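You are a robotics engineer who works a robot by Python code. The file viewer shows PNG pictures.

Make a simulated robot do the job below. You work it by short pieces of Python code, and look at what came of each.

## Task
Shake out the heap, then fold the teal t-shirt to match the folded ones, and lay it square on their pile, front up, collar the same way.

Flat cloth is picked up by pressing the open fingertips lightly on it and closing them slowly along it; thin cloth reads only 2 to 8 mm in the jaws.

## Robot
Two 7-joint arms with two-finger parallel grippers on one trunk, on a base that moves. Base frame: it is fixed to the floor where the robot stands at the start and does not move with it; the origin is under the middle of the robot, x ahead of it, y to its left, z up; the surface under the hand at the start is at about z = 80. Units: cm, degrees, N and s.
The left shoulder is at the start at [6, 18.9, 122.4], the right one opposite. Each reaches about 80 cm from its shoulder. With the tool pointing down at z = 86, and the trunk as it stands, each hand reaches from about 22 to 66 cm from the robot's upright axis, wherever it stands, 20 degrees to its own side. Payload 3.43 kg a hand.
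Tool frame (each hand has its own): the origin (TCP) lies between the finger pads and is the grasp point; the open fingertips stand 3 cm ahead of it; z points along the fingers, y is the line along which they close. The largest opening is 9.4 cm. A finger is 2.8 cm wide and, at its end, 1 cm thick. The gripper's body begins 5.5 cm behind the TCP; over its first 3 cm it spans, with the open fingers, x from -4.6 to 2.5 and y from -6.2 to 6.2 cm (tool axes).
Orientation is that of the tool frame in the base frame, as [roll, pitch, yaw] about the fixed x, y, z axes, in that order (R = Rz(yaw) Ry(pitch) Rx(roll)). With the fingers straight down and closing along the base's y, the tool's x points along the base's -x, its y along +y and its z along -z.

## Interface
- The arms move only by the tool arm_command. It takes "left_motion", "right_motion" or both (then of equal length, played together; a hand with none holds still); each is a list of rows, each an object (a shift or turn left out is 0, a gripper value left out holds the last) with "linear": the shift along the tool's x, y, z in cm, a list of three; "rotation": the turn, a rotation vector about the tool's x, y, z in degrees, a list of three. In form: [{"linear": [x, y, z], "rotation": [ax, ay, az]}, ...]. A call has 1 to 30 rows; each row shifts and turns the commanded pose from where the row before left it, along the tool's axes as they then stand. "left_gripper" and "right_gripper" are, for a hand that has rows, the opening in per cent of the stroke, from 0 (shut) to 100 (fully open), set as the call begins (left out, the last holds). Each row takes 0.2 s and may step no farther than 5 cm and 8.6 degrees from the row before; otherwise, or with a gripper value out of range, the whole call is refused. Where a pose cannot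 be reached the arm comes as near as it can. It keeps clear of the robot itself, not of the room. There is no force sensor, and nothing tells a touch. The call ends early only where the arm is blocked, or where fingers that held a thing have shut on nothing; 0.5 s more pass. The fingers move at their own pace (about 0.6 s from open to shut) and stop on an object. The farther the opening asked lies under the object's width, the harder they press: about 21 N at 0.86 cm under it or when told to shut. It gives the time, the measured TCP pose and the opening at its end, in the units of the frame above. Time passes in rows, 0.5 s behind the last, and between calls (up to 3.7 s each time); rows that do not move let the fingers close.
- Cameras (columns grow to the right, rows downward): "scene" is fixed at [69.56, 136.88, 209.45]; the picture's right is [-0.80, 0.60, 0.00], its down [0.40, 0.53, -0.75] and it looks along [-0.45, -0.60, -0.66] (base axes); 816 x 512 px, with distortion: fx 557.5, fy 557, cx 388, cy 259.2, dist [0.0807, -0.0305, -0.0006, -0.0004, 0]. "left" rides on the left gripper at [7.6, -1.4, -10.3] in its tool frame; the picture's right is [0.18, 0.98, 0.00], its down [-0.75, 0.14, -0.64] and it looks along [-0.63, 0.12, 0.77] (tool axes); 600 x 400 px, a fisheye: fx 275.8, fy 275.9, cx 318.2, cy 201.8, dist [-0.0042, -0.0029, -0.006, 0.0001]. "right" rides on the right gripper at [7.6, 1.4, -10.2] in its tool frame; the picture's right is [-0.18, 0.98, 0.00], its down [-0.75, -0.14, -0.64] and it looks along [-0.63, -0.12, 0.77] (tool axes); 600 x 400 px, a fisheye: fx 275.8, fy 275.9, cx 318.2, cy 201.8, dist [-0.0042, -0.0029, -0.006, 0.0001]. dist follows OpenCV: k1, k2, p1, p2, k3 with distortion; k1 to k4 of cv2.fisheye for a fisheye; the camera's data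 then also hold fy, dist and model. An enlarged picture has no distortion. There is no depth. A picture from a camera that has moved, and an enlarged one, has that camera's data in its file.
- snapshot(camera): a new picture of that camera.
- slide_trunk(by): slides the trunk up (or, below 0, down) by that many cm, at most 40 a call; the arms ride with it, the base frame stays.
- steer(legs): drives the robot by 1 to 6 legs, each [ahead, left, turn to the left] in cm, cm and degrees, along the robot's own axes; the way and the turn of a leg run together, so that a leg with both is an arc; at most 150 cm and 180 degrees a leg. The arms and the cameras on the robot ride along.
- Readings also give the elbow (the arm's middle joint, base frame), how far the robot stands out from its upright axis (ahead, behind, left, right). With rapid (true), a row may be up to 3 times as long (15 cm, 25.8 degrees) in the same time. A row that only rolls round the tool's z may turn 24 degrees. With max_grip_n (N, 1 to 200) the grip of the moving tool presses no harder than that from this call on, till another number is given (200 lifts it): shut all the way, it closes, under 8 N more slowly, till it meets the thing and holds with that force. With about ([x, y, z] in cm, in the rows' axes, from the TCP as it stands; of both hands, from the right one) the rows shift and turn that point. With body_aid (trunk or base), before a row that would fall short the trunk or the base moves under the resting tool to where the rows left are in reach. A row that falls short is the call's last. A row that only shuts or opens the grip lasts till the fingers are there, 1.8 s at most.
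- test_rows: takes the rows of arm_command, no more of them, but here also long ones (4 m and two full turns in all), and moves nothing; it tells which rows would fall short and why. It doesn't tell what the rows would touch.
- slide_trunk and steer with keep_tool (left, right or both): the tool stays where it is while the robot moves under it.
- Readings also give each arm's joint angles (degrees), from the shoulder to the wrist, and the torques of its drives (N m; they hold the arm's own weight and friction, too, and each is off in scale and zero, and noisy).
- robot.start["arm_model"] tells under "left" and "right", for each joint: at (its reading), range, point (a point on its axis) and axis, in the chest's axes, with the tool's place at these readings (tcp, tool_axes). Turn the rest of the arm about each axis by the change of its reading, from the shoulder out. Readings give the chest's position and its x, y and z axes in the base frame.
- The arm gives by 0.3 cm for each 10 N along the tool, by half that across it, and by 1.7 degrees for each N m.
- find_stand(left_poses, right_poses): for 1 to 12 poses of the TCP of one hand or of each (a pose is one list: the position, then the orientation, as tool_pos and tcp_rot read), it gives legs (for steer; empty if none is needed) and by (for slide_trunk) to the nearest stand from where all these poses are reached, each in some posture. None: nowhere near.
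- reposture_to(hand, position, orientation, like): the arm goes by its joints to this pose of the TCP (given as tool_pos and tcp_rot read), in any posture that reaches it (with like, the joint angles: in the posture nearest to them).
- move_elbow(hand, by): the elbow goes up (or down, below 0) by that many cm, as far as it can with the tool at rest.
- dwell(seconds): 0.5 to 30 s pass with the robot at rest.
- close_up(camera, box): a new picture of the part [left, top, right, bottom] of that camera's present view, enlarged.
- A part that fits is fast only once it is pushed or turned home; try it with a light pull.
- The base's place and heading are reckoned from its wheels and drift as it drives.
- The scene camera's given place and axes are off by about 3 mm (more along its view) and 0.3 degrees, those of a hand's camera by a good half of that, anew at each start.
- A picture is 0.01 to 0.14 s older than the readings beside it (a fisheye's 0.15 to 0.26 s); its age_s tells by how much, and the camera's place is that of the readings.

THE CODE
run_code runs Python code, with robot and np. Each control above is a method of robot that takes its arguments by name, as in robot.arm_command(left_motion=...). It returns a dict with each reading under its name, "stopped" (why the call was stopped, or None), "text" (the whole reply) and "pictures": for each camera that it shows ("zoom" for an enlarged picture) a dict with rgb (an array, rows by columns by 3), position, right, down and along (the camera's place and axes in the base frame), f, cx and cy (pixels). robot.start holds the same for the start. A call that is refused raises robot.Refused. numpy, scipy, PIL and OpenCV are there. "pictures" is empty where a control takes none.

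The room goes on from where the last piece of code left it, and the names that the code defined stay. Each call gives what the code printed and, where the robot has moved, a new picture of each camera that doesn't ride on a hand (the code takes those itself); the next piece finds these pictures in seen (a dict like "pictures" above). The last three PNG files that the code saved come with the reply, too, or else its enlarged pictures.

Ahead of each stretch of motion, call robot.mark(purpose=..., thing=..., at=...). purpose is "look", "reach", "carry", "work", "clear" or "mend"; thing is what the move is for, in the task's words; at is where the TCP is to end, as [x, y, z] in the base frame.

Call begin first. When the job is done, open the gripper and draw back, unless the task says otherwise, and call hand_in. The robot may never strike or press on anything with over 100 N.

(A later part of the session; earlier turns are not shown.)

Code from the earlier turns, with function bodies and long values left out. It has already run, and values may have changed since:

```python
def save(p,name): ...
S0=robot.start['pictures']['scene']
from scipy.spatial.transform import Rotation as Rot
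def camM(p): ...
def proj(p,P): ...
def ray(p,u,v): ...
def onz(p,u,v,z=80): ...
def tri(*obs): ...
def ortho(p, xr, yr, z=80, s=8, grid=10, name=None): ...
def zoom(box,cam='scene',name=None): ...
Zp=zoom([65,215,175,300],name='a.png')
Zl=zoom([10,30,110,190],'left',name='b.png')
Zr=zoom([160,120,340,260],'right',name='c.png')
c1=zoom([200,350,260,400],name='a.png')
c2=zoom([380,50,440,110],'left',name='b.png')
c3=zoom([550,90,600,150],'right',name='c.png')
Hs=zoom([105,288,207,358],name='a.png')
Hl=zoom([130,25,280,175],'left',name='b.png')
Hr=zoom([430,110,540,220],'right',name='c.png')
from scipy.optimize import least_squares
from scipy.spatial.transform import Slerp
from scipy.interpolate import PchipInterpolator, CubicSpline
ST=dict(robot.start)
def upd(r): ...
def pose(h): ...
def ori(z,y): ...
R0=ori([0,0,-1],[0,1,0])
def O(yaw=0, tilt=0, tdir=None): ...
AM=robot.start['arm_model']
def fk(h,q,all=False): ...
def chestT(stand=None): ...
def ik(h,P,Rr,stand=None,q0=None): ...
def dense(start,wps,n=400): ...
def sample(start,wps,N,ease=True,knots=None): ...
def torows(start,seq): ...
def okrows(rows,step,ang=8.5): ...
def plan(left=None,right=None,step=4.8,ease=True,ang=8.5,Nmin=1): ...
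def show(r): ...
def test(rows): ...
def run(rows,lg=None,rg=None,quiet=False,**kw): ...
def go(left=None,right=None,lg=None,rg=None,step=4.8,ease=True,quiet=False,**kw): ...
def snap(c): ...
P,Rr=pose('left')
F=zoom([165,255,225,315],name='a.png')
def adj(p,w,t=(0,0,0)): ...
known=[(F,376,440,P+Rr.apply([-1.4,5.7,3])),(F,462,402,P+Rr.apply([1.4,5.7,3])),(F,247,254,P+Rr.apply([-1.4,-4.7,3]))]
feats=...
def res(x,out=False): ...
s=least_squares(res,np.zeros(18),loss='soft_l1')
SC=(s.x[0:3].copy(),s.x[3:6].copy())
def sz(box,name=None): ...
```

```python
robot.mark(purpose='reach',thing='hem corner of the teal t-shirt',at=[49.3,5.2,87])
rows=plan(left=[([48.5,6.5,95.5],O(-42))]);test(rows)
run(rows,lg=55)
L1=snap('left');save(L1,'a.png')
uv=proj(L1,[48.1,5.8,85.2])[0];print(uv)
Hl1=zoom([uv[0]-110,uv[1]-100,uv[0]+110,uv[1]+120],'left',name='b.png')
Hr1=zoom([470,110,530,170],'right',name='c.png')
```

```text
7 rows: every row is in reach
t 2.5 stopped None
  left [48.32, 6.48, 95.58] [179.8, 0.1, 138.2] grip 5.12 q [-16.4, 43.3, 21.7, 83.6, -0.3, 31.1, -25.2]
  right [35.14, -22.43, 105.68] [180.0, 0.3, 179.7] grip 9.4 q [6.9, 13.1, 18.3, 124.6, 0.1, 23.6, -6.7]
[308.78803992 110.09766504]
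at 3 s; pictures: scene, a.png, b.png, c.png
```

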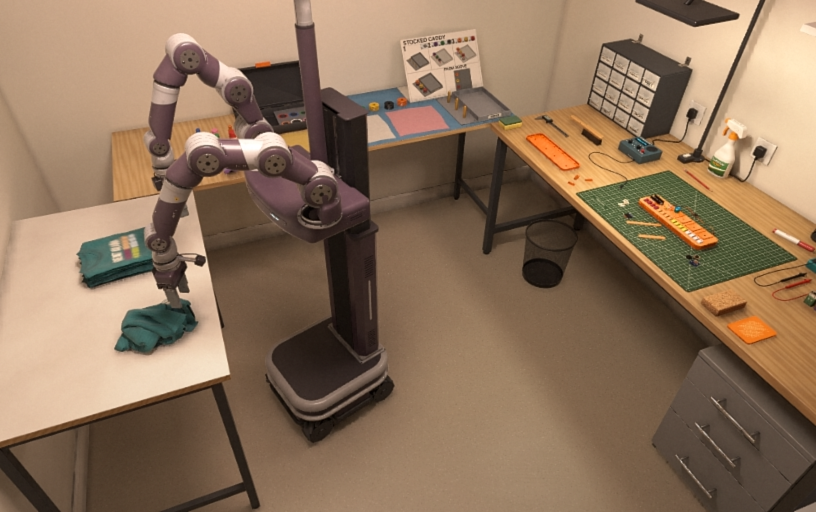

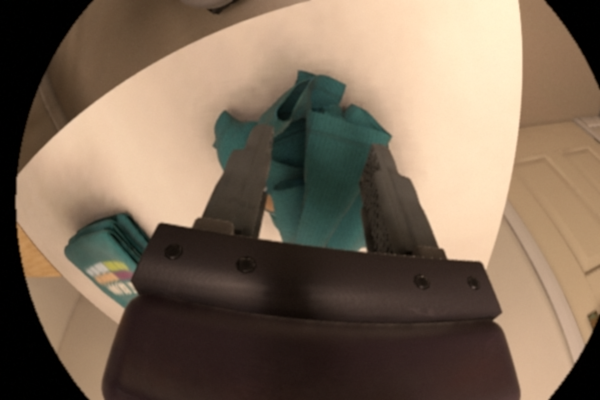

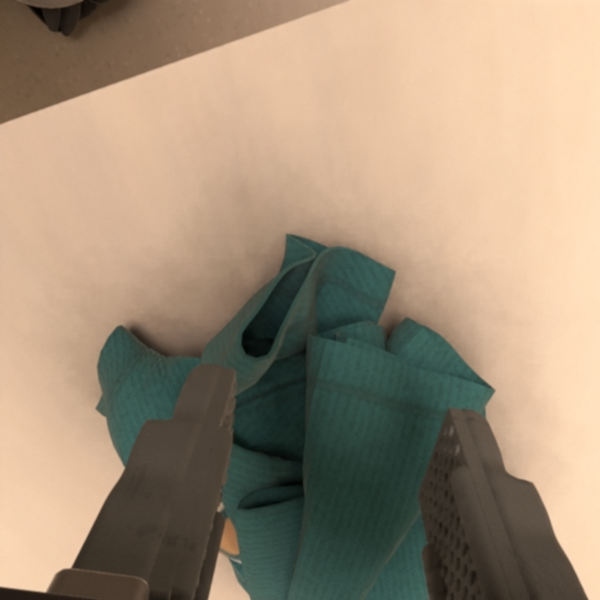

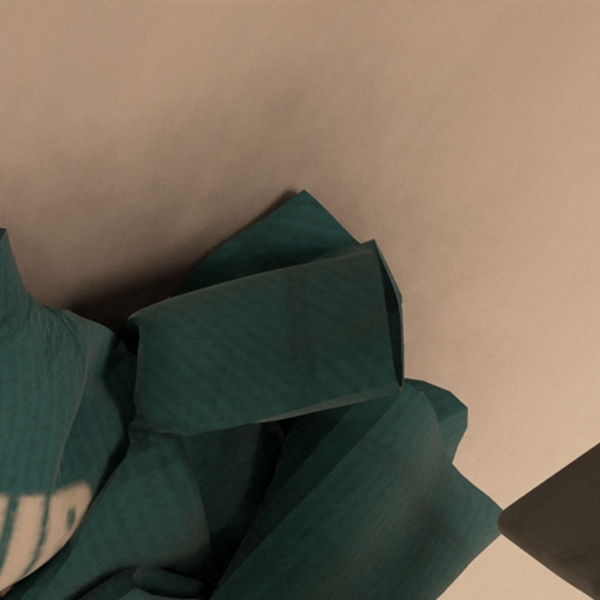

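```python
Hsa=adj(Hs,*SC)
Hl2=zoom([265,80,365,180],'left',name='a.png')
print('corner',tri((Hsa,620,193),(Hl,403,265),(Hl1,308,335)))
print('stitch at edge',tri((Hsa,585,187),(Hl1,313,381)))
print('fold',tri((Hsa,543,330),(Hl,522,412),(Hl1,495,390)))
print('strip',tri((Hsa,478,117),(Hl,250,345),(Hl1,238,503)))
print('sleeve ridge top', tri((Hsa,622,118),(Hl,340,217),(Hl1,247,345)))
print('under fold',tri((Hsa,590,263),(Hl1,372,322)))
print('seam in hollow',tri((Hl,340,282),(Hl1,275,388)))
Hs2=sz([150,290,210,340],'b.png')
```

```text
corner (array([48.15,  5.73, 85.12]), [0.03, 0.12, 0.11])
stitch at edge (array([49.35,  5.08, 85.77]), [0.1, 0.1])
fold (array([53.6 , 10.72, 84.9 ]), [0.12, 0.09, 0.2])
strip (array([51.64,  0.24, 87.42]), [0.08, 0.09, 0.1])
sleeve ridge top (array([46.64,  4.33, 87.46]), [0.26, 0.25, 0.03])
under fold (array([49.98,  7.38, 83.39]), [0.53, 0.53])
seam in hollow (array([49.17,  3.43, 85.36]), [0.11, 0.11])
at 3 s; pictures: a.png, b.png
```

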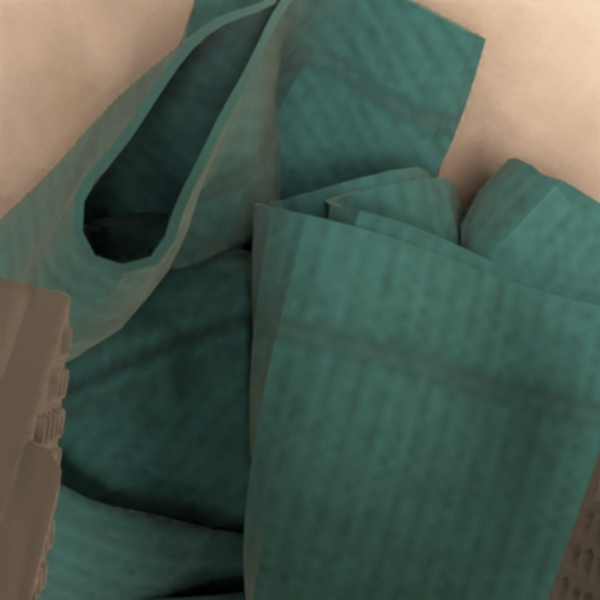

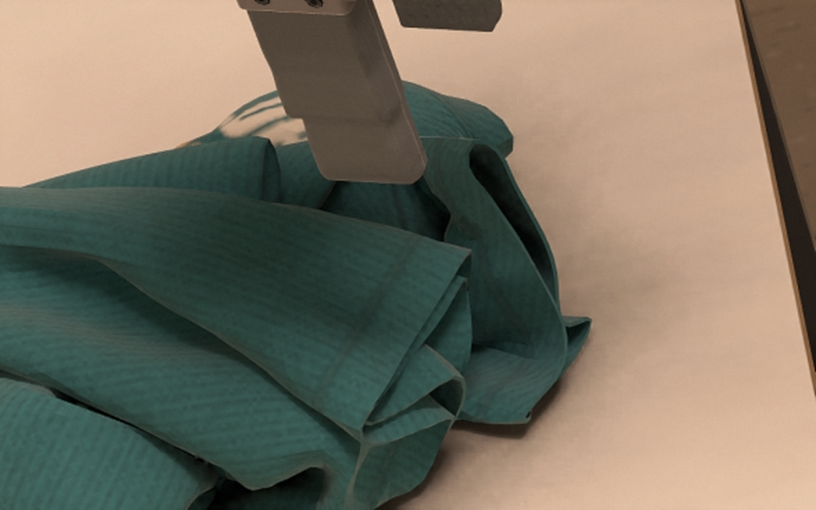

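```python
robot.mark(purpose='reach',thing='hem of the teal t-shirt in the heap',at=[53.3,8.4,86.2])
go(left=[([53.0,8.3,90.5],O(-42)),([53.3,8.4,86.2],O(-42))],step=3)
zoom([230,70,420,260],'left',name='a.png')
ZR=[{'linear':[0,0,0],'rotation':[0,0,0]}]
r=upd(robot.arm_command(left_motion=ZR,left_gripper=0,max_grip_n=20));show(r);print(r['text'])
zoom([230,70,420,260],'left',name='b.png')
sz([130,270,230,360],'c.png');
```

```text
t 4.1 stopped None
  left [53.38, 8.48, 86.23] [-179.8, -0.1, 137.8] grip 5.12 q [-12.3, 65.2, 17.6, 63.8, 0.3, 33.4, -30.2]
  right [35.14, -22.42, 105.69] [180.0, 0.4, 179.7] grip 9.4 q [6.9, 13.0, 18.3, 124.6, 0.1, 23.6, -6.7]
t 6.2 stopped None
  left [53.38, 8.45, 86.2] [-179.7, -0.2, 137.8] grip 0.75 q [-12.4, 65.4, 17.5, 63.6, 0.3, 33.7, -30.1]
  right [35.15, -22.42, 105.68] [180.0, 0.3, 179.7] grip 9.4 q [6.9, 13.1, 18.3, 124.6, 0.1, 23.6, -6.7]
t: 6.2
left_tool_pos: [53.38, 8.45, 86.2]
left_tcp_rot: [-179.7, -0.2, 137.8]
left_grip_width: 0.75
left_joint angles: [-12.4, 65.4, 17.5, 63.6, 0.3, 33.7, -30.1]
left_joint torques: [0.34, -11.1, -13.65, -3.56, 0.06, 0.07, 0.17]
left_elbow: [35.89, 12.29, 127.51]
right_tool_pos: [35.15, -22.42, 105.68]
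right_tcp_rot: [180.0, 0.3, 179.7]
right_grip_width: 9.4
right_joint angles: [6.9, 13.1, 18.3, 124.6, 0.1, 23.6, -6.7]
right_joint torques: [0.06, -8.26, -7.21, -3.04, -0.01, 0.02, 0.02]
right_elbow: [20.69, -20.7, 149.6]
left joints allow a turn about the tool's z of: [140.0, -200.0]
trunk travel left (down, up): [-79.6, 19.4]
robot x, y, heading: [-0.18, 0.21, 0.0]
stands out: [58.0, 23.0, 27.0, 29.0]
chest position: [0.21, -0.04, 122.32]
chest axes: [[1.0, 0.0, -0.0019], [0.0, 1.0, 0.0004], [0.0019, -0.0004, 1.0]]
at 7 s; pictures: scene, a.png, b.png, c.png
```

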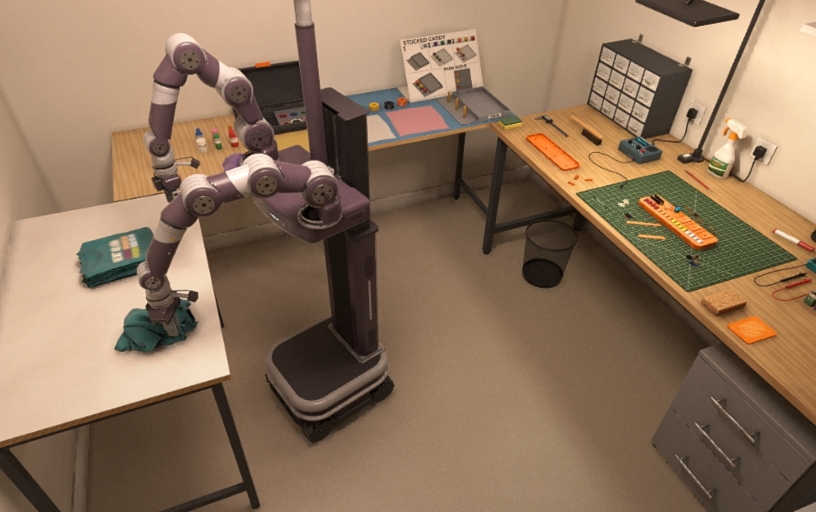

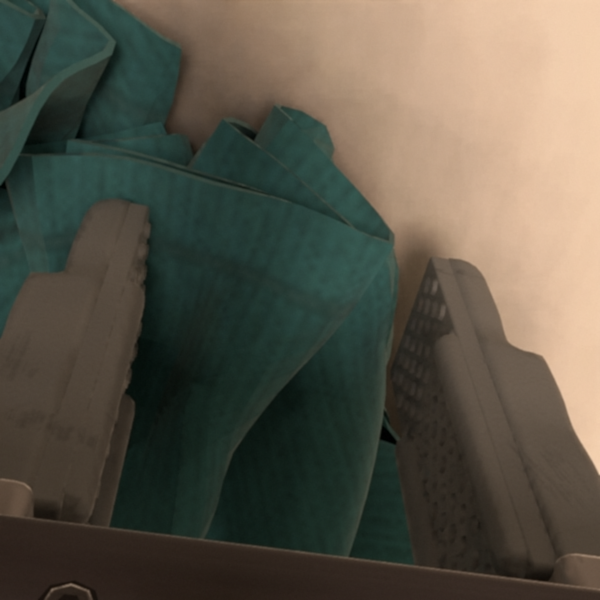

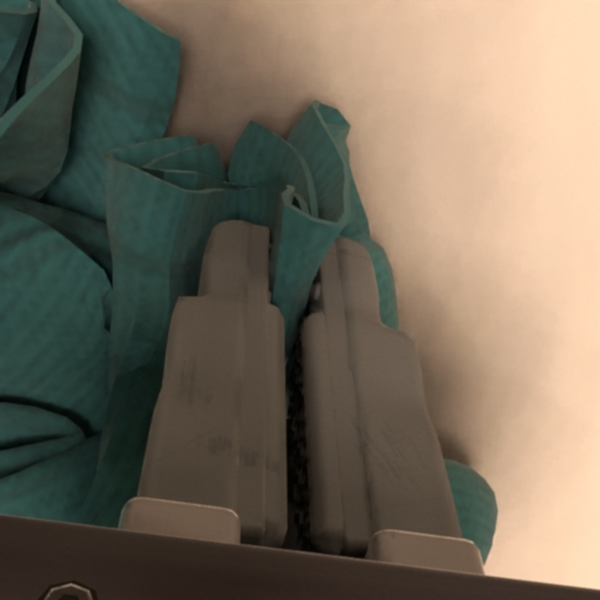

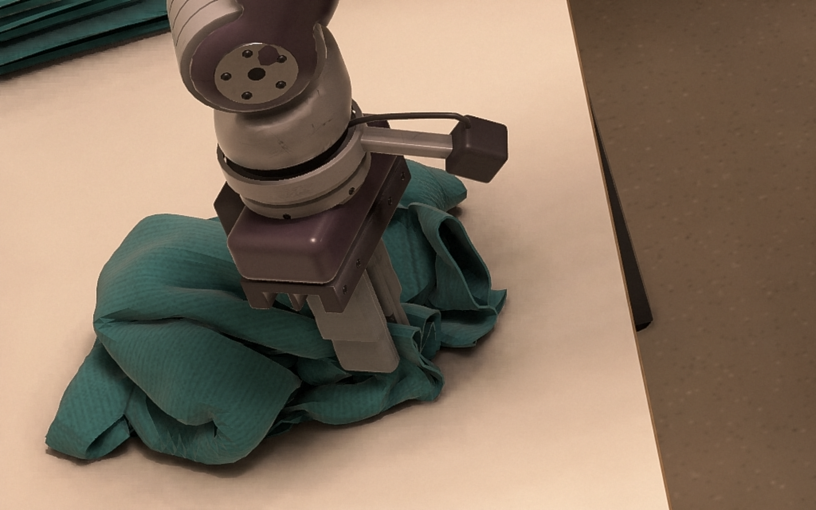

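```python
for P_,R_ in [([53,7,110],O(-30,15,-15)),([53,5,140],O(-17,65,-17)),([53,5,150],O(-17,75,-17))]: print(ik('left',P_,R_))
robot.mark(purpose='work',thing='lift the teal t-shirt to shake it out',at=[53,5,140])
rows=plan(left=[([53.3,7,110],O(-30,20,-15)),([53,5,140],O(-17,68,-17))]);test(rows)
run(rows,max_grip_n=200)
Z1=sz([40,130,280,400],'a.png')
R1=snap('right');save(R1,'b.png')
save(snap('left'),'c.png')
```

```text
(array([-14.1,  27.8,  15.7,  88.9,   0.5,  32.5, -16.3]), 0.0)
(array([-16.1,  -3.3,   7.2, 104.3,   7.1,   6.9,  -7.4]), 0.0)
(array([-16. ,  -4.1,   2.7,  96.3,   5.3,  10.2,  -5.5]), 0.0)
13 rows: every row is in reach
t 10.3 stopped None
  left [52.76, 4.93, 139.97] [179.7, 67.9, 162.5] grip 0.74 q [-16.3, -7.5, 13.4, 103.7, 17.5, 2.7, -17.9]
  right [35.18, -22.39, 105.69] [180.0, 0.3, 179.7] grip 9.4 q [6.9, 13.3, 18.2, 124.3, 0.1, 23.7, -6.7]
at 11 s; pictures: scene, a.png, b.png, c.png
```

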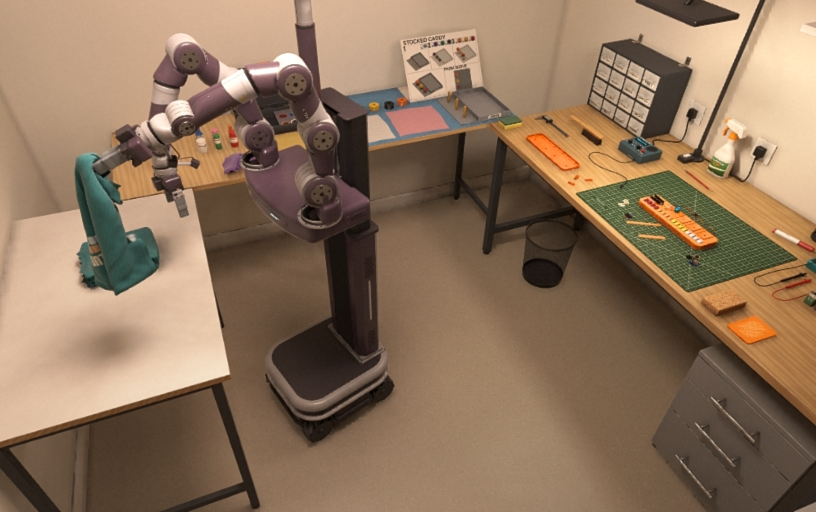

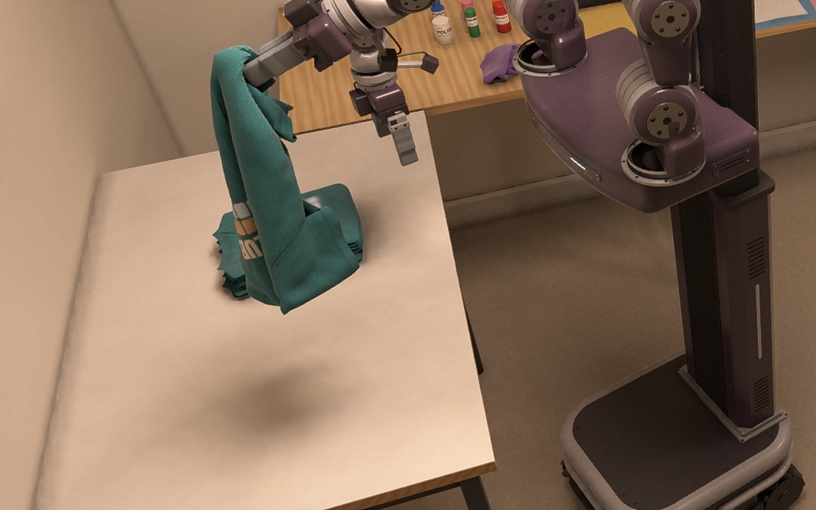

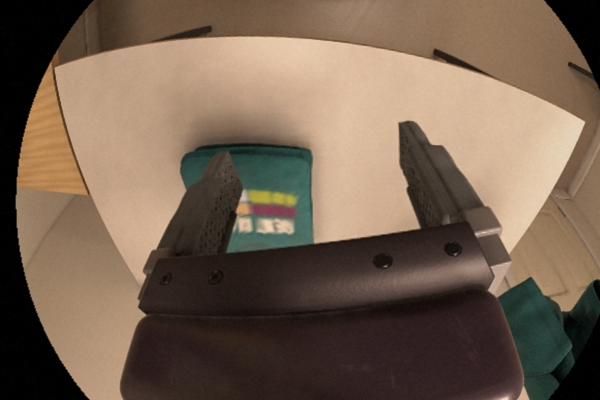

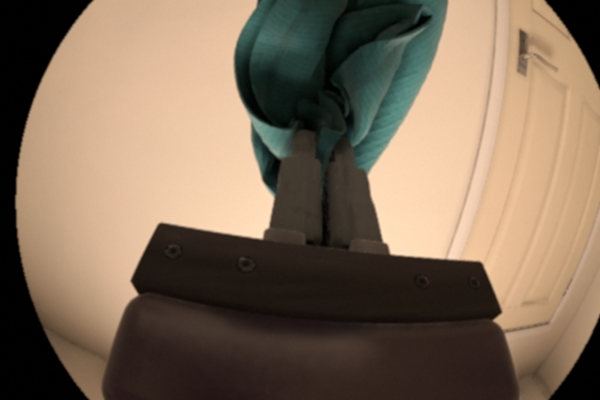

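```python
robot.mark(purpose='work',thing='shake out the teal t-shirt',at=[53,5,140])
P,Rr=pose('left')
seq=[(P+np.array(d),Rr) for d in [(0,0,8),(0,0,8),(2,0,-6),(2,0,-6),(-2,0,8),(-2,0,8),(2,0,-6),(2,0,-6),(-2,0,8),(-2,0,8),(1,0,-5),(1,0,-5),(0,0,0),(0,0,0),(0,0,0),(0,0,0)]]
rows={'left':torows((P,Rr),seq)}
run(rows,rapid=True)
Z1=sz([50,135,190,310],'a.png')
Z2=sz([60,140,150,230],'b.png')
Lz=zoom([200,0,460,220],'left',name='c.png')
```

```text
t 13.3 stopped None
  left [54.47, 5.01, 136.03] [179.8, 68.0, 162.9] grip 0.74 q [-15.4, -17.1, 40.6, 88.1, 74.8, 1.4, -75.4]
  right [35.21, -22.39, 105.69] [180.0, 0.3, 179.7] grip 9.4 q [6.9, 15.5, 13.7, 127.0, 0.1, 23.4, -6.7]
at 14 s; pictures: scene, a.png, b.png, c.png
```

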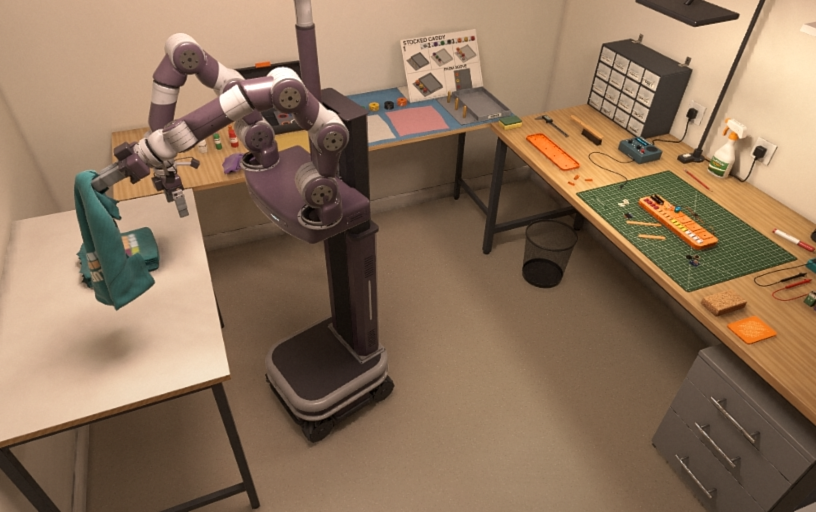

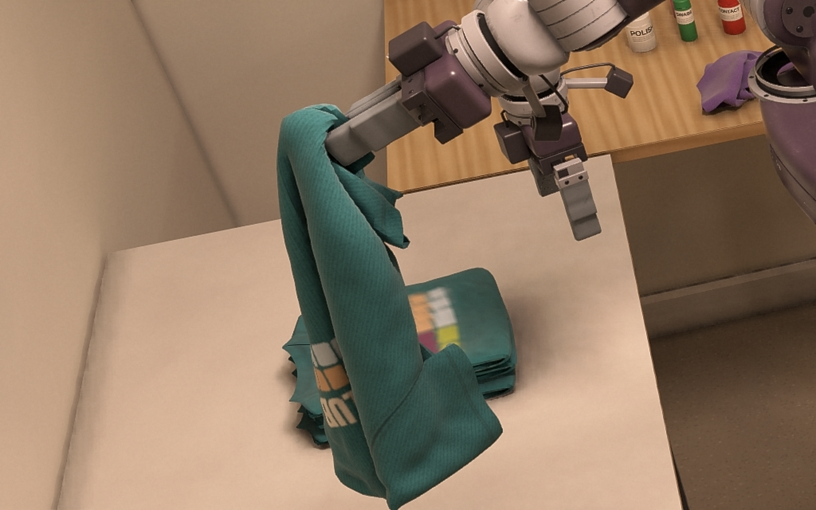

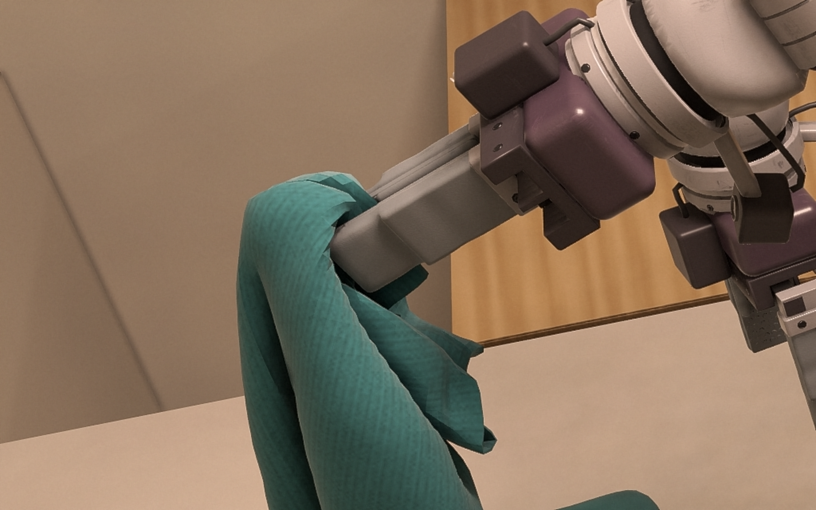

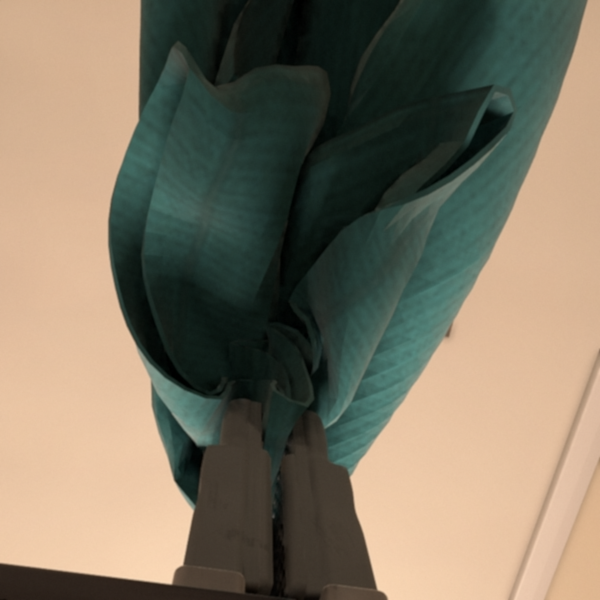

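```python
print(tri((Z2,484,348),(Lz,178,42)),tri((Z2,486,430),(Lz,495,88)),tri((Z2,494,445),(Lz,513,105)))
print(tri((Z2,428,270),(Lz,110,250)))
Z3=sz([90,180,140,230],'a.png')
Lz2=zoom([230,0,350,140],'left',name='b.png')
Rz=zoom([470,250,600,400],'right',name='c.png')
```

```text
(array([ 53.32,   1.64, 126.61]), [0.0, 0.0]) (array([ 55.08,   8.04, 126.38]), [0.28, 0.28]) (array([ 55.22,   8.68, 126.29]), [0.03, 0.03])
(array([ 5.4110e+01, -3.0000e-02,  1.3036e+02]), [0.11, 0.11])
at 14 s; pictures: a.png, b.png, c.png
```

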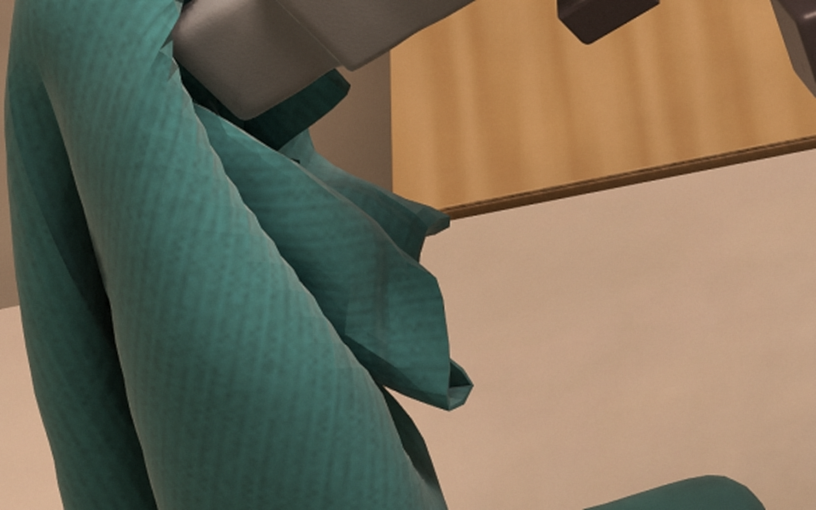

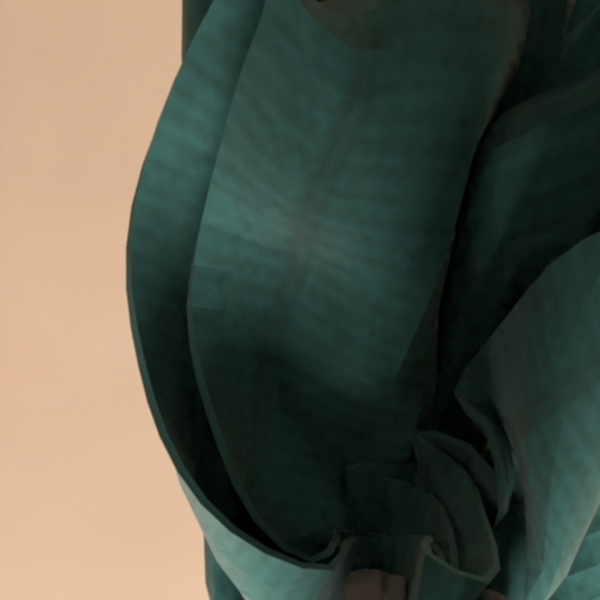

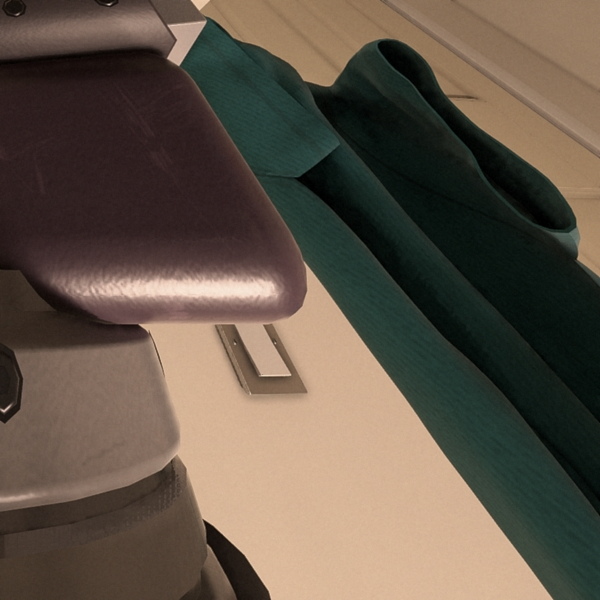

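```python
print(tri((Z3,425,237),(Lz,215,85)),tri((Z3,450,218),(Lz,178,42)))
for az in (25,35,45): print(ik('right',[54,2,127.5],O(az,88)),ik('right',[47.5,-3.5,127],O(az,88)))
robot.mark(purpose='reach',thing='right hem corner of the teal t-shirt',at=[53.5,1.5,127.7])
rows=plan(right=[([41,-14,117],O(20,45)),([46.5,-3.7,127.3],O(36,88))]);test(rows)
```

```text
(array([ 54.1 ,   2.26, 126.85]), [0.06, 0.06]) (array([ 53.3 ,   1.64, 126.65]), [0.03, 0.03])
(array([-22.5,  12.4,  19.3, 116.5,  -2.9, -56.2,   1.6]), 0.0) (array([-16.3,  -1. ,  26.2, 130.5,  -9.6, -64. ,   4. ]), 0.0)
(array([-16.3,  14.7,  16.7, 116.5, -22.2, -57.8,  11.6]), 0.0) (array([  -9.2,  -17. ,   49.1,  112.6,  148.3,   54. , -162.3]), 0.89)
(array([ -10.8,   -3.9,   53.4,   87.7,  136. ,   54. , -151.8]), 0.0) (array([  -4.2,  -17. ,   51.2,  106.4,  130.1,   54. , -150.8]), 1.77)
13 rows: right hand would fall short: row 13 (row 13: joint 2, 6 at its end (1 is at the shoulder); short by 1.1 cm and 5.0 degrees; another posture of the arm reaches the last pose; with body_aid the robot looks for a place from which the rows are in reach)
at 14 s; pictures: scene
```

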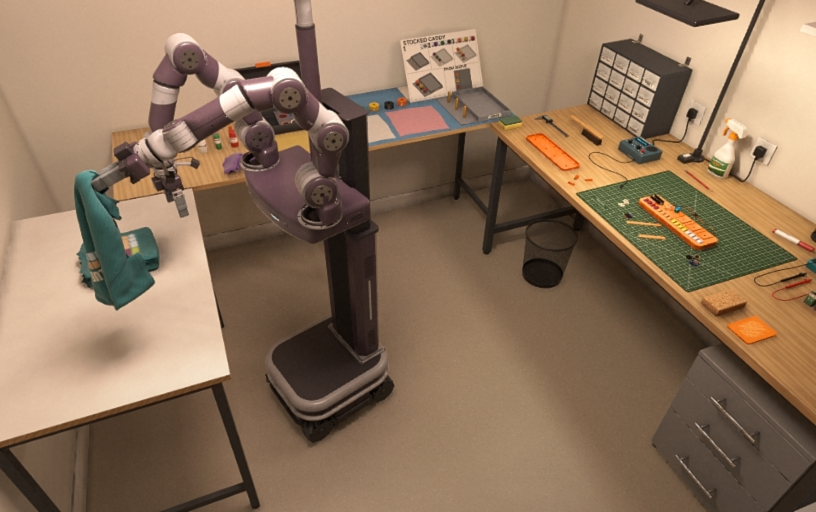

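```python
def jwps(h,P,Rr,qseed=None,n=6,q0=None):
    q0=np.array(ST[h+'_joint angles'] if q0 is None else q0);q1,e=ik(h,P,Rr,q0=qseed if qseed is not None else q0);print('ik',h,q1,e)
    c,A=chestT();W=[]
    for s in np.arange(1,n)/n:
        p,a=fk(h,q0+(q1-q0)*s);W.append((c+A@p,Rot.from_matrix(A@a)))
    return W+[(np.array(P,float),Rr)]
W=jwps('right',[46.5,-3.7,127.3],O(36,88),qseed=[-12,0,26,130,-25,-65,10])
for w in W: print(w[0].round(1),w[1].apply([0,0,1]).round(2))
rows=plan(right=W);t=test(rows);print(t.keys())
```

```text
ik right [ -7.5  -0.7  25.3 130.4 -31.4 -66.2  12.8] 0.0
[ 39.6 -21.8 106.9] [ 0.27 -0.03 -0.96]
[ 43.9 -19.9 109.4] [ 0.51  0.   -0.86]
[ 47.1 -16.7 112.9] [ 0.7  0.1 -0.7]
[ 48.7 -12.5 117.3] [ 0.83  0.25 -0.5 ]
[ 48.6  -8.  122.2] [ 0.86  0.42 -0.27]
[ 46.5  -3.7 127.3] [ 0.81  0.59 -0.03]
13 rows: every row is in reach
dict_keys(['stopped', 'text', 'every row is in reach', 'pictures'])
at 14 s; pictures: scene
```

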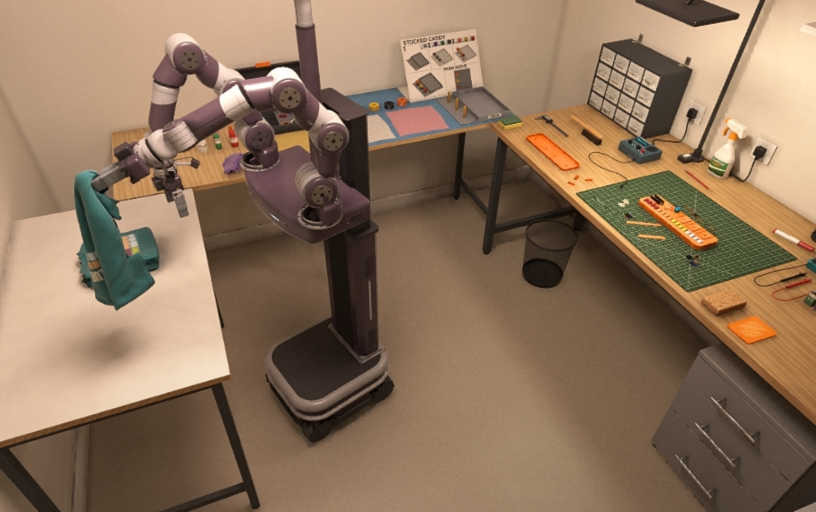

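```python
run(rows,rg=45)
R2=snap('right');save(R2,'a.png')
uv=proj(R2,[53.3,1.64,126.6])[0];print(uv)
Rz=zoom([uv[0]-90,uv[1]-80,uv[0]+90,uv[1]+100],'right',name='b.png')
print(proj(Rz,[[53.3,1.64,126.6],[54.1,2.26,126.85],[54.1,0,130.4]]))
Z3=sz([70,160,190,260],'c.png')
```

```text
t 17.9 stopped None
  left [54.44, 5.03, 136.03] [179.9, 68.0, 163.0] grip 0.74 q [-15.4, -18.2, 42.9, 86.9, 74.8, 1.4, -75.4]
  right [46.35, -3.61, 127.42] [-171.8, 88.1, -135.6] grip 4.2 q [-7.7, 2.9, 19.6, 134.4, -30.9, -68.1, 11.3]
[318.91984193 109.35789736]
[[302.65543131 313.63717714]
 [305.52807306 309.60537773]
 [264.1197606  461.23056027]]
at 18 s; pictures: scene, a.png, b.png, c.png
```

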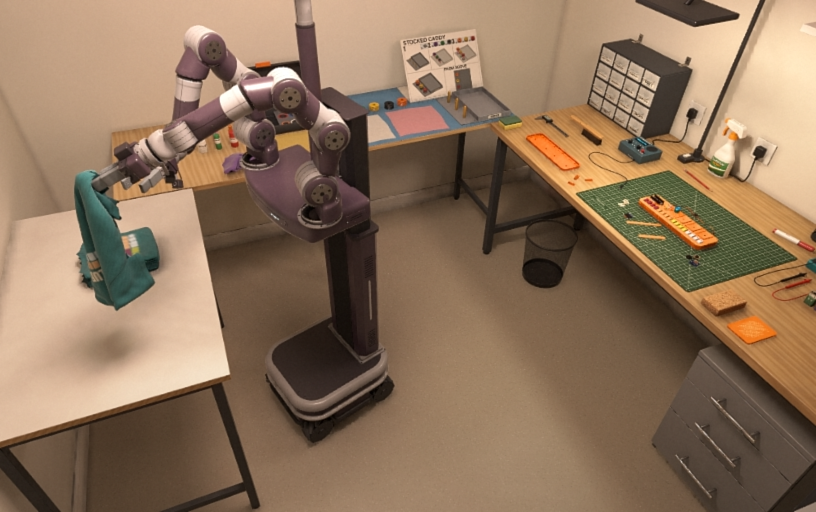

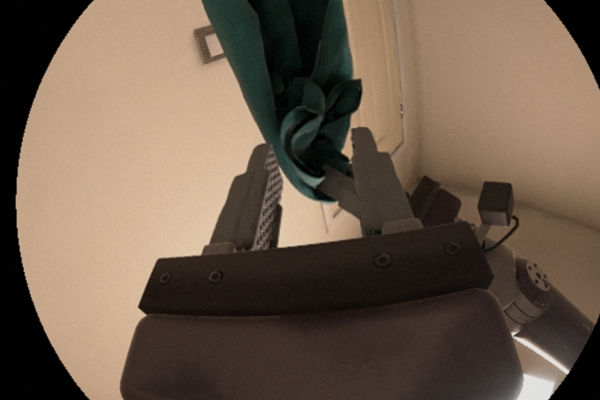

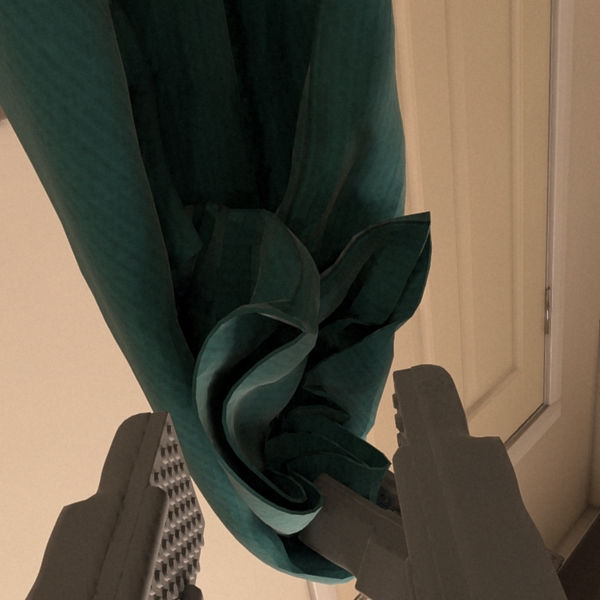

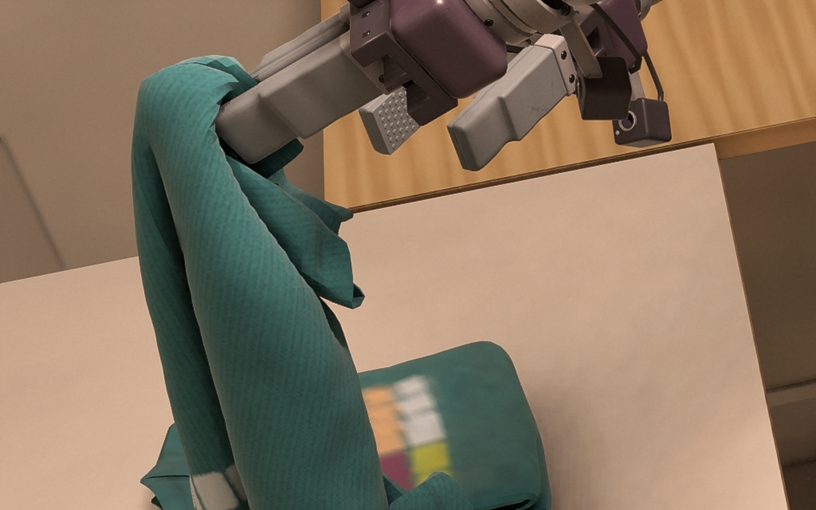

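```python
X,e=tri((Rz,317,332),(Lz,178,42),(Z2,484,348));print(X,e)
P,Rr=pose('right')
d=ray(Rz,317,332);o=Rz['position'];Xc=o+d*((X-o)@d);print(Xc,Rr.inv().apply(Xc-P))
d=ray(Rz,193,385);Xb=o+d*((X+np.array([0,-1,1.5])-o)@d);print(Xb,Rr.inv().apply(Xb-P))
Rt=O(40,88)
Pt=Xc+Rt.apply([-0.9,-0.9,-0.1]);print(Pt,ik('right',Pt,Rt))
go(right=[(Pt,Rt)],step=3)
zoom([220,40,420,240],'right',name='a.png')
r=upd(robot.arm_command(right_motion=ZR,right_gripper=0,max_grip_n=200));show(r)
zoom([220,40,420,240],'right',name='b.png')
zoom([200,0,460,220],'left',name='c.png');
```

```text
[ 53.16   1.81 126.87] [0.25, 0.15, 0.23]
[ 53.05914394   1.81256889 127.0972594 ] [0.03784397 0.41419227 8.62253094]
[ 54.39628676  -1.32758155 127.60829603] [-0.43174304 -2.91182791  7.83086688]
[ 53.58515612   1.07907896 128.0002011 ] (array([-12. ,  15.6,  14.8, 117.3, -32.9, -59.9,  16.9]), 0.0)
t 18.9 stopped None
  left [54.46, 5.05, 136.01] [179.9, 68.0, 163.0] grip 0.74 q [-15.5, -18.3, 42.9, 87.0, 74.8, 1.3, -75.4]
  right [53.6, 1.06, 127.94] [174.4, 88.0, -146.0] grip 4.2 q [-12.2, 14.7, 15.6, 117.6, -32.2, -60.0, 16.6]
t 19.8 stopped None
  left [54.47, 5.03, 135.99] [179.9, 68.0, 163.0] grip 0.74 q [-15.5, -18.2, 42.9, 86.9, 74.8, 1.4, -75.4]
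  right [53.6, 1.03, 127.93] [172.9, 87.9, -147.5] grip 0.3 q [-12.2, 14.7, 15.6, 117.5, -32.2, -59.9, 16.7]
at 20 s; pictures: scene, a.png, b.png, c.png
```

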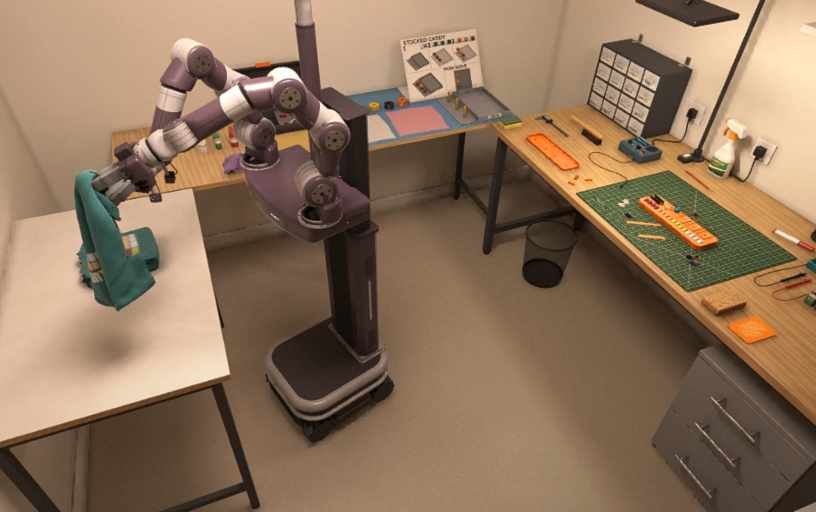

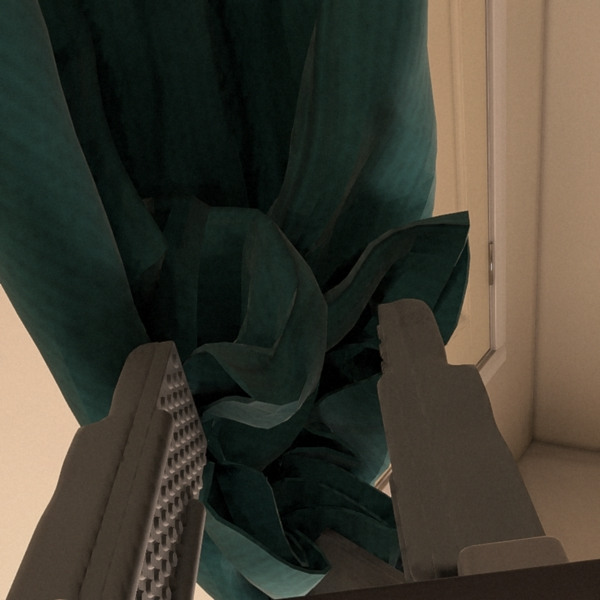

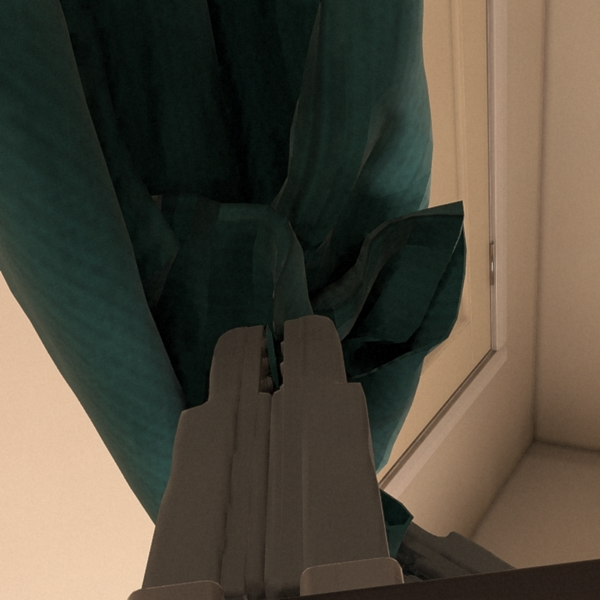

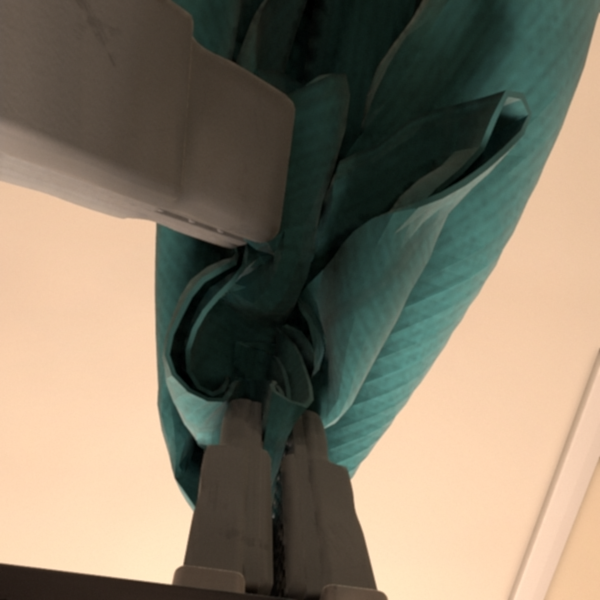

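```python
def hand_pts(P,Rr,w=4.5):
    pts=[]
    for z in(3,0,-3): 
        for s_ in(-1,1): pts.append(([0,s_*(w/2+0.7),z],1.5))
    for x in(-2.5,0.5):
        for y in(-4,0,4):
            for z in(-7.5,-11): pts.append(([x,y,z],2.6))
    pts+=[([0,0,-15],4.5),([0,0,-20.5],5.5),([8.5,0,-11],2.7),([5,0,-13],2)]
    return np.array([P+Rr.apply(p) for p,r in pts]),np.array([r for p,r in pts])
def fromrows(start,rows):
    p,r=start;out=[]
    for x in rows:
        p=p+r.apply(x['linear']);r=r*Rot.from_rotvec(np.radians(x['rotation']));out.append((p,r))
    return out
def clearance(rows):
    N=len(next(iter(rows.values())));S={h:(fromrows(pose(h),rows[h]) if h in rows else [pose(h)]*N) for h in('left','right')};o=[]
    for a,b in zip(S['left'],S['right']):
        A,ra=hand_pts(*a);B_,rb=hand_pts(*b);o.append((np.linalg.norm(A[:,None]-B_[None],axis=2)-ra[:,None]-rb[None]).min())
    return np.round(o,1)
def track(h,rows):
    q=ST[h+'_joint angles']
    for i,(p,r) in enumerate(fromrows(pose(h),rows[h])):
        q,e=ik(h,p,r,q0=q)
        if i%2==1 or i==len(rows[h])-1: print(h,i,p.round(1),q,e)
Pl,Rl=pose('left');Pr,Rr_=pose('right')
Wl=[(Pl+Rl.apply([0,0,-1.0]),Rl),([50.5,9,137],O(-16,73)),([48,17,128],O(-15,78)),([47,16,116],O(-35,80))]
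Wr=[(Pr+np.array([0,-0.3,0]),Rr_),([54.5,-2,128],O(38,88)),([56,-3,135],O(55,88,25)),([56,-1,143],O(80,88,12))]
rows=plan(left=Wl,right=Wr);print(clearance(rows));test(rows);track('left',rows);track('right',rows)
```

```text
[ 4.8  6.5  7.6  9.  11.5 13.6 15.1 16.9 18.9 20.8 21.8]
11 rows: left hand would fall short: row 8, 9, 10 (row 8: joint 2, 6 at its end (1 is at the shoulder); short by 1.0 cm and 2.0 degrees; another posture of the arm reaches the last pose; with body_aid the robot looks for a place from which the rows are in reach)
left 1 [ 50.3   9.5 137. ] [  -9.   -17.    23.2  113.1  151.4   14.  -154.2] 0.0
left 3 [ 48.7  15.  132.9] [   3.2  -17.    24.5  123.3  143.2   31.2 -152.1] 0.0
left 5 [ 47.9  17.  127.2] [   9.4  -14.1   33.9  125.6  144.9   48.  -160.5] 0.0
left 7 [ 47.3  16.9 122.2] [  14.5  -17.    52.4  114.   131.3   54.  -156.9] 0.83
left 9 [ 47.   16.3 117.2] [  15.6  -17.    65.6  102.1  121.9   54.  -154.7] 2.48
left 10 [ 47.  16. 116.] [  15.5  -17.    69.2   98.6  120.    54.  -154.2] 2.8
right 1 [ 54.6  -2.1 128. ] [ -7.6  15.1  15.4 116.9 -35.  -60.2  16.7] 0.0
right 3 [ 55.6  -2.8 131.3] [ -9.9  11.   13.5 116.3 -27.1 -51.1  -0.3] 0.0
right 5 [ 56.   -3.  135.6] [-13.4   6.8  11.1 115.  -16.1 -41.7 -21. ] 0.0
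right 7 [ 56.   -2.5 139.1] [-17.8   4.6   8.2 112.7  -1.3 -32.4 -47.8] 0.0
right 9 [ 56.   -1.4 142.3] [-23.    5.3   4.1 110.1  20.8 -28.7 -82.3] 0.0
right 10 [ 56.  -1. 143.] [-24.3   5.8   3.  109.4  26.4 -28.7 -91. ] 0.0
at 23 s; pictures: scene
```

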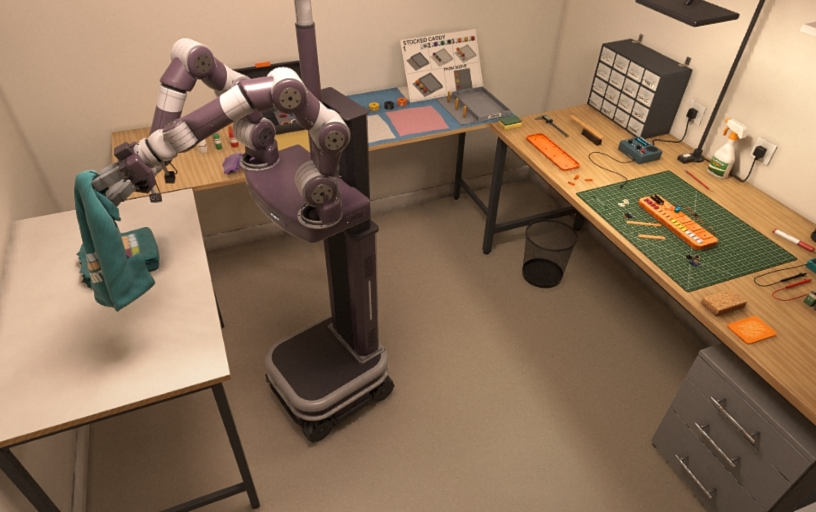

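```python
W=jwps('left',[46,15,117],O(-35,80),qseed=[0,10,25,125,-20,-60,10],n=4)
for w in W: print(w[0].round(1),w[1].apply([0,0,1]).round(2))
Wl=[(Pl+Rl.apply([0,0,-0.5]),Rl)]+W
Wr=[(Pr+np.array([0,-0.3,0]),Rr_),([54.5,-3,128],O(38,88)),([56,-5,132],O(50,88,28)),([56,-3,138],O(65,88,20)),([56,-1,143],O(80,88,12))]
rows=plan(left=Wl,right=Wr);print(clearance(rows));test(rows);track('left',rows)
```

```text
ik left [ 18.   14.   30.3 127.5 -54.5 -75.1   6.8] 0.0
[ 56.3  16.9 128.9] [ 0.92  0.09 -0.39]
[ 56.3  22.2 125. ] [ 0.96  0.13 -0.26]
[ 53.6  20.5 120.6] [ 0.97 -0.15 -0.21]
[ 46.  15. 117.] [ 0.81 -0.56 -0.17]
[ 4.   3.2  5.1  8.   9.6 11.9 14.1 15.5 16.6 17.1 17.7 18.3 18.9 19.5
 20.1 20.5 20.6]
17 rows: every row is in reach
left 1 [ 54.6   8.4 134.6] [-13.9 -17.   40.9  90.8  69.9  -4.5 -74.4] 0.0
left 3 [ 56.2  15.8 129.6] [ -7.5 -16.8  50.   89.   49.  -13.  -60.7] 0.0
left 5 [ 56.3  20.  127.1] [ -2.1 -17.   55.1  90.4  24.3 -20.4 -42.9] 0.0
left 7 [ 56.3  22.2 125.1] [  1.3 -16.6  60.2  90.6  12.4 -29.4 -36.9] 0.0
left 9 [ 55.3  21.6 122.5] [  6.1 -15.8  62.9  93.3 -12.2 -37.2 -16.8] 0.0
left 11 [ 53.3  20.3 120.3] [ 10.5 -14.5  64.6  96.8 -28.8 -47.4  -5.3] 0.0
left 13 [ 50.5  18.3 118.5] [ 14.9 -12.4  63.8 100.7 -44.8 -56.3   8.5] 0.0
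left 15 [ 46.9  15.7 117.2] [ 17.6 -11.2  64.6 104.3 -55.8 -65.8  16.5] 0.0
left 16 [ 46.  15. 117.] [ 18.  -11.   65.  105.2 -58.  -68.1  17.8] 0.0
at 23 s; pictures: scene
```

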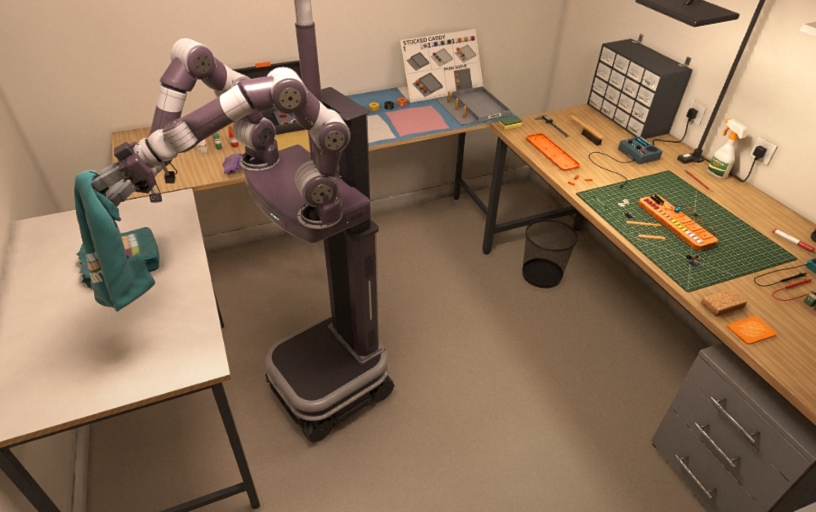

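```python
Wl[0]=(Pl+Rl.apply([0,0,-2.0]),Rl)
rows=plan(left=Wl,right=Wr)
rows={h:ZR+v for h,v in rows.items()};print(clearance(rows))
t=test(rows)
if t['every row is in reach']:
    robot.mark(purpose='reach',thing='left hem corner of the teal t-shirt',at=[46,15,117])
    run(rows,lg=55)
Z1=sz([40,120,220,340],'a.png')
L2=snap('left');save(L2,'b.png')
```

```text
[ 3.4  4.3  3.9  3.4  6.6  8.4 10.4 12.7 14.6 15.8 16.7 17.3 17.8 18.3
 18.9 19.5 20.1 20.5 20.6]
19 rows: every row is in reach
at 23 s; pictures: scene, a.png, b.png
```

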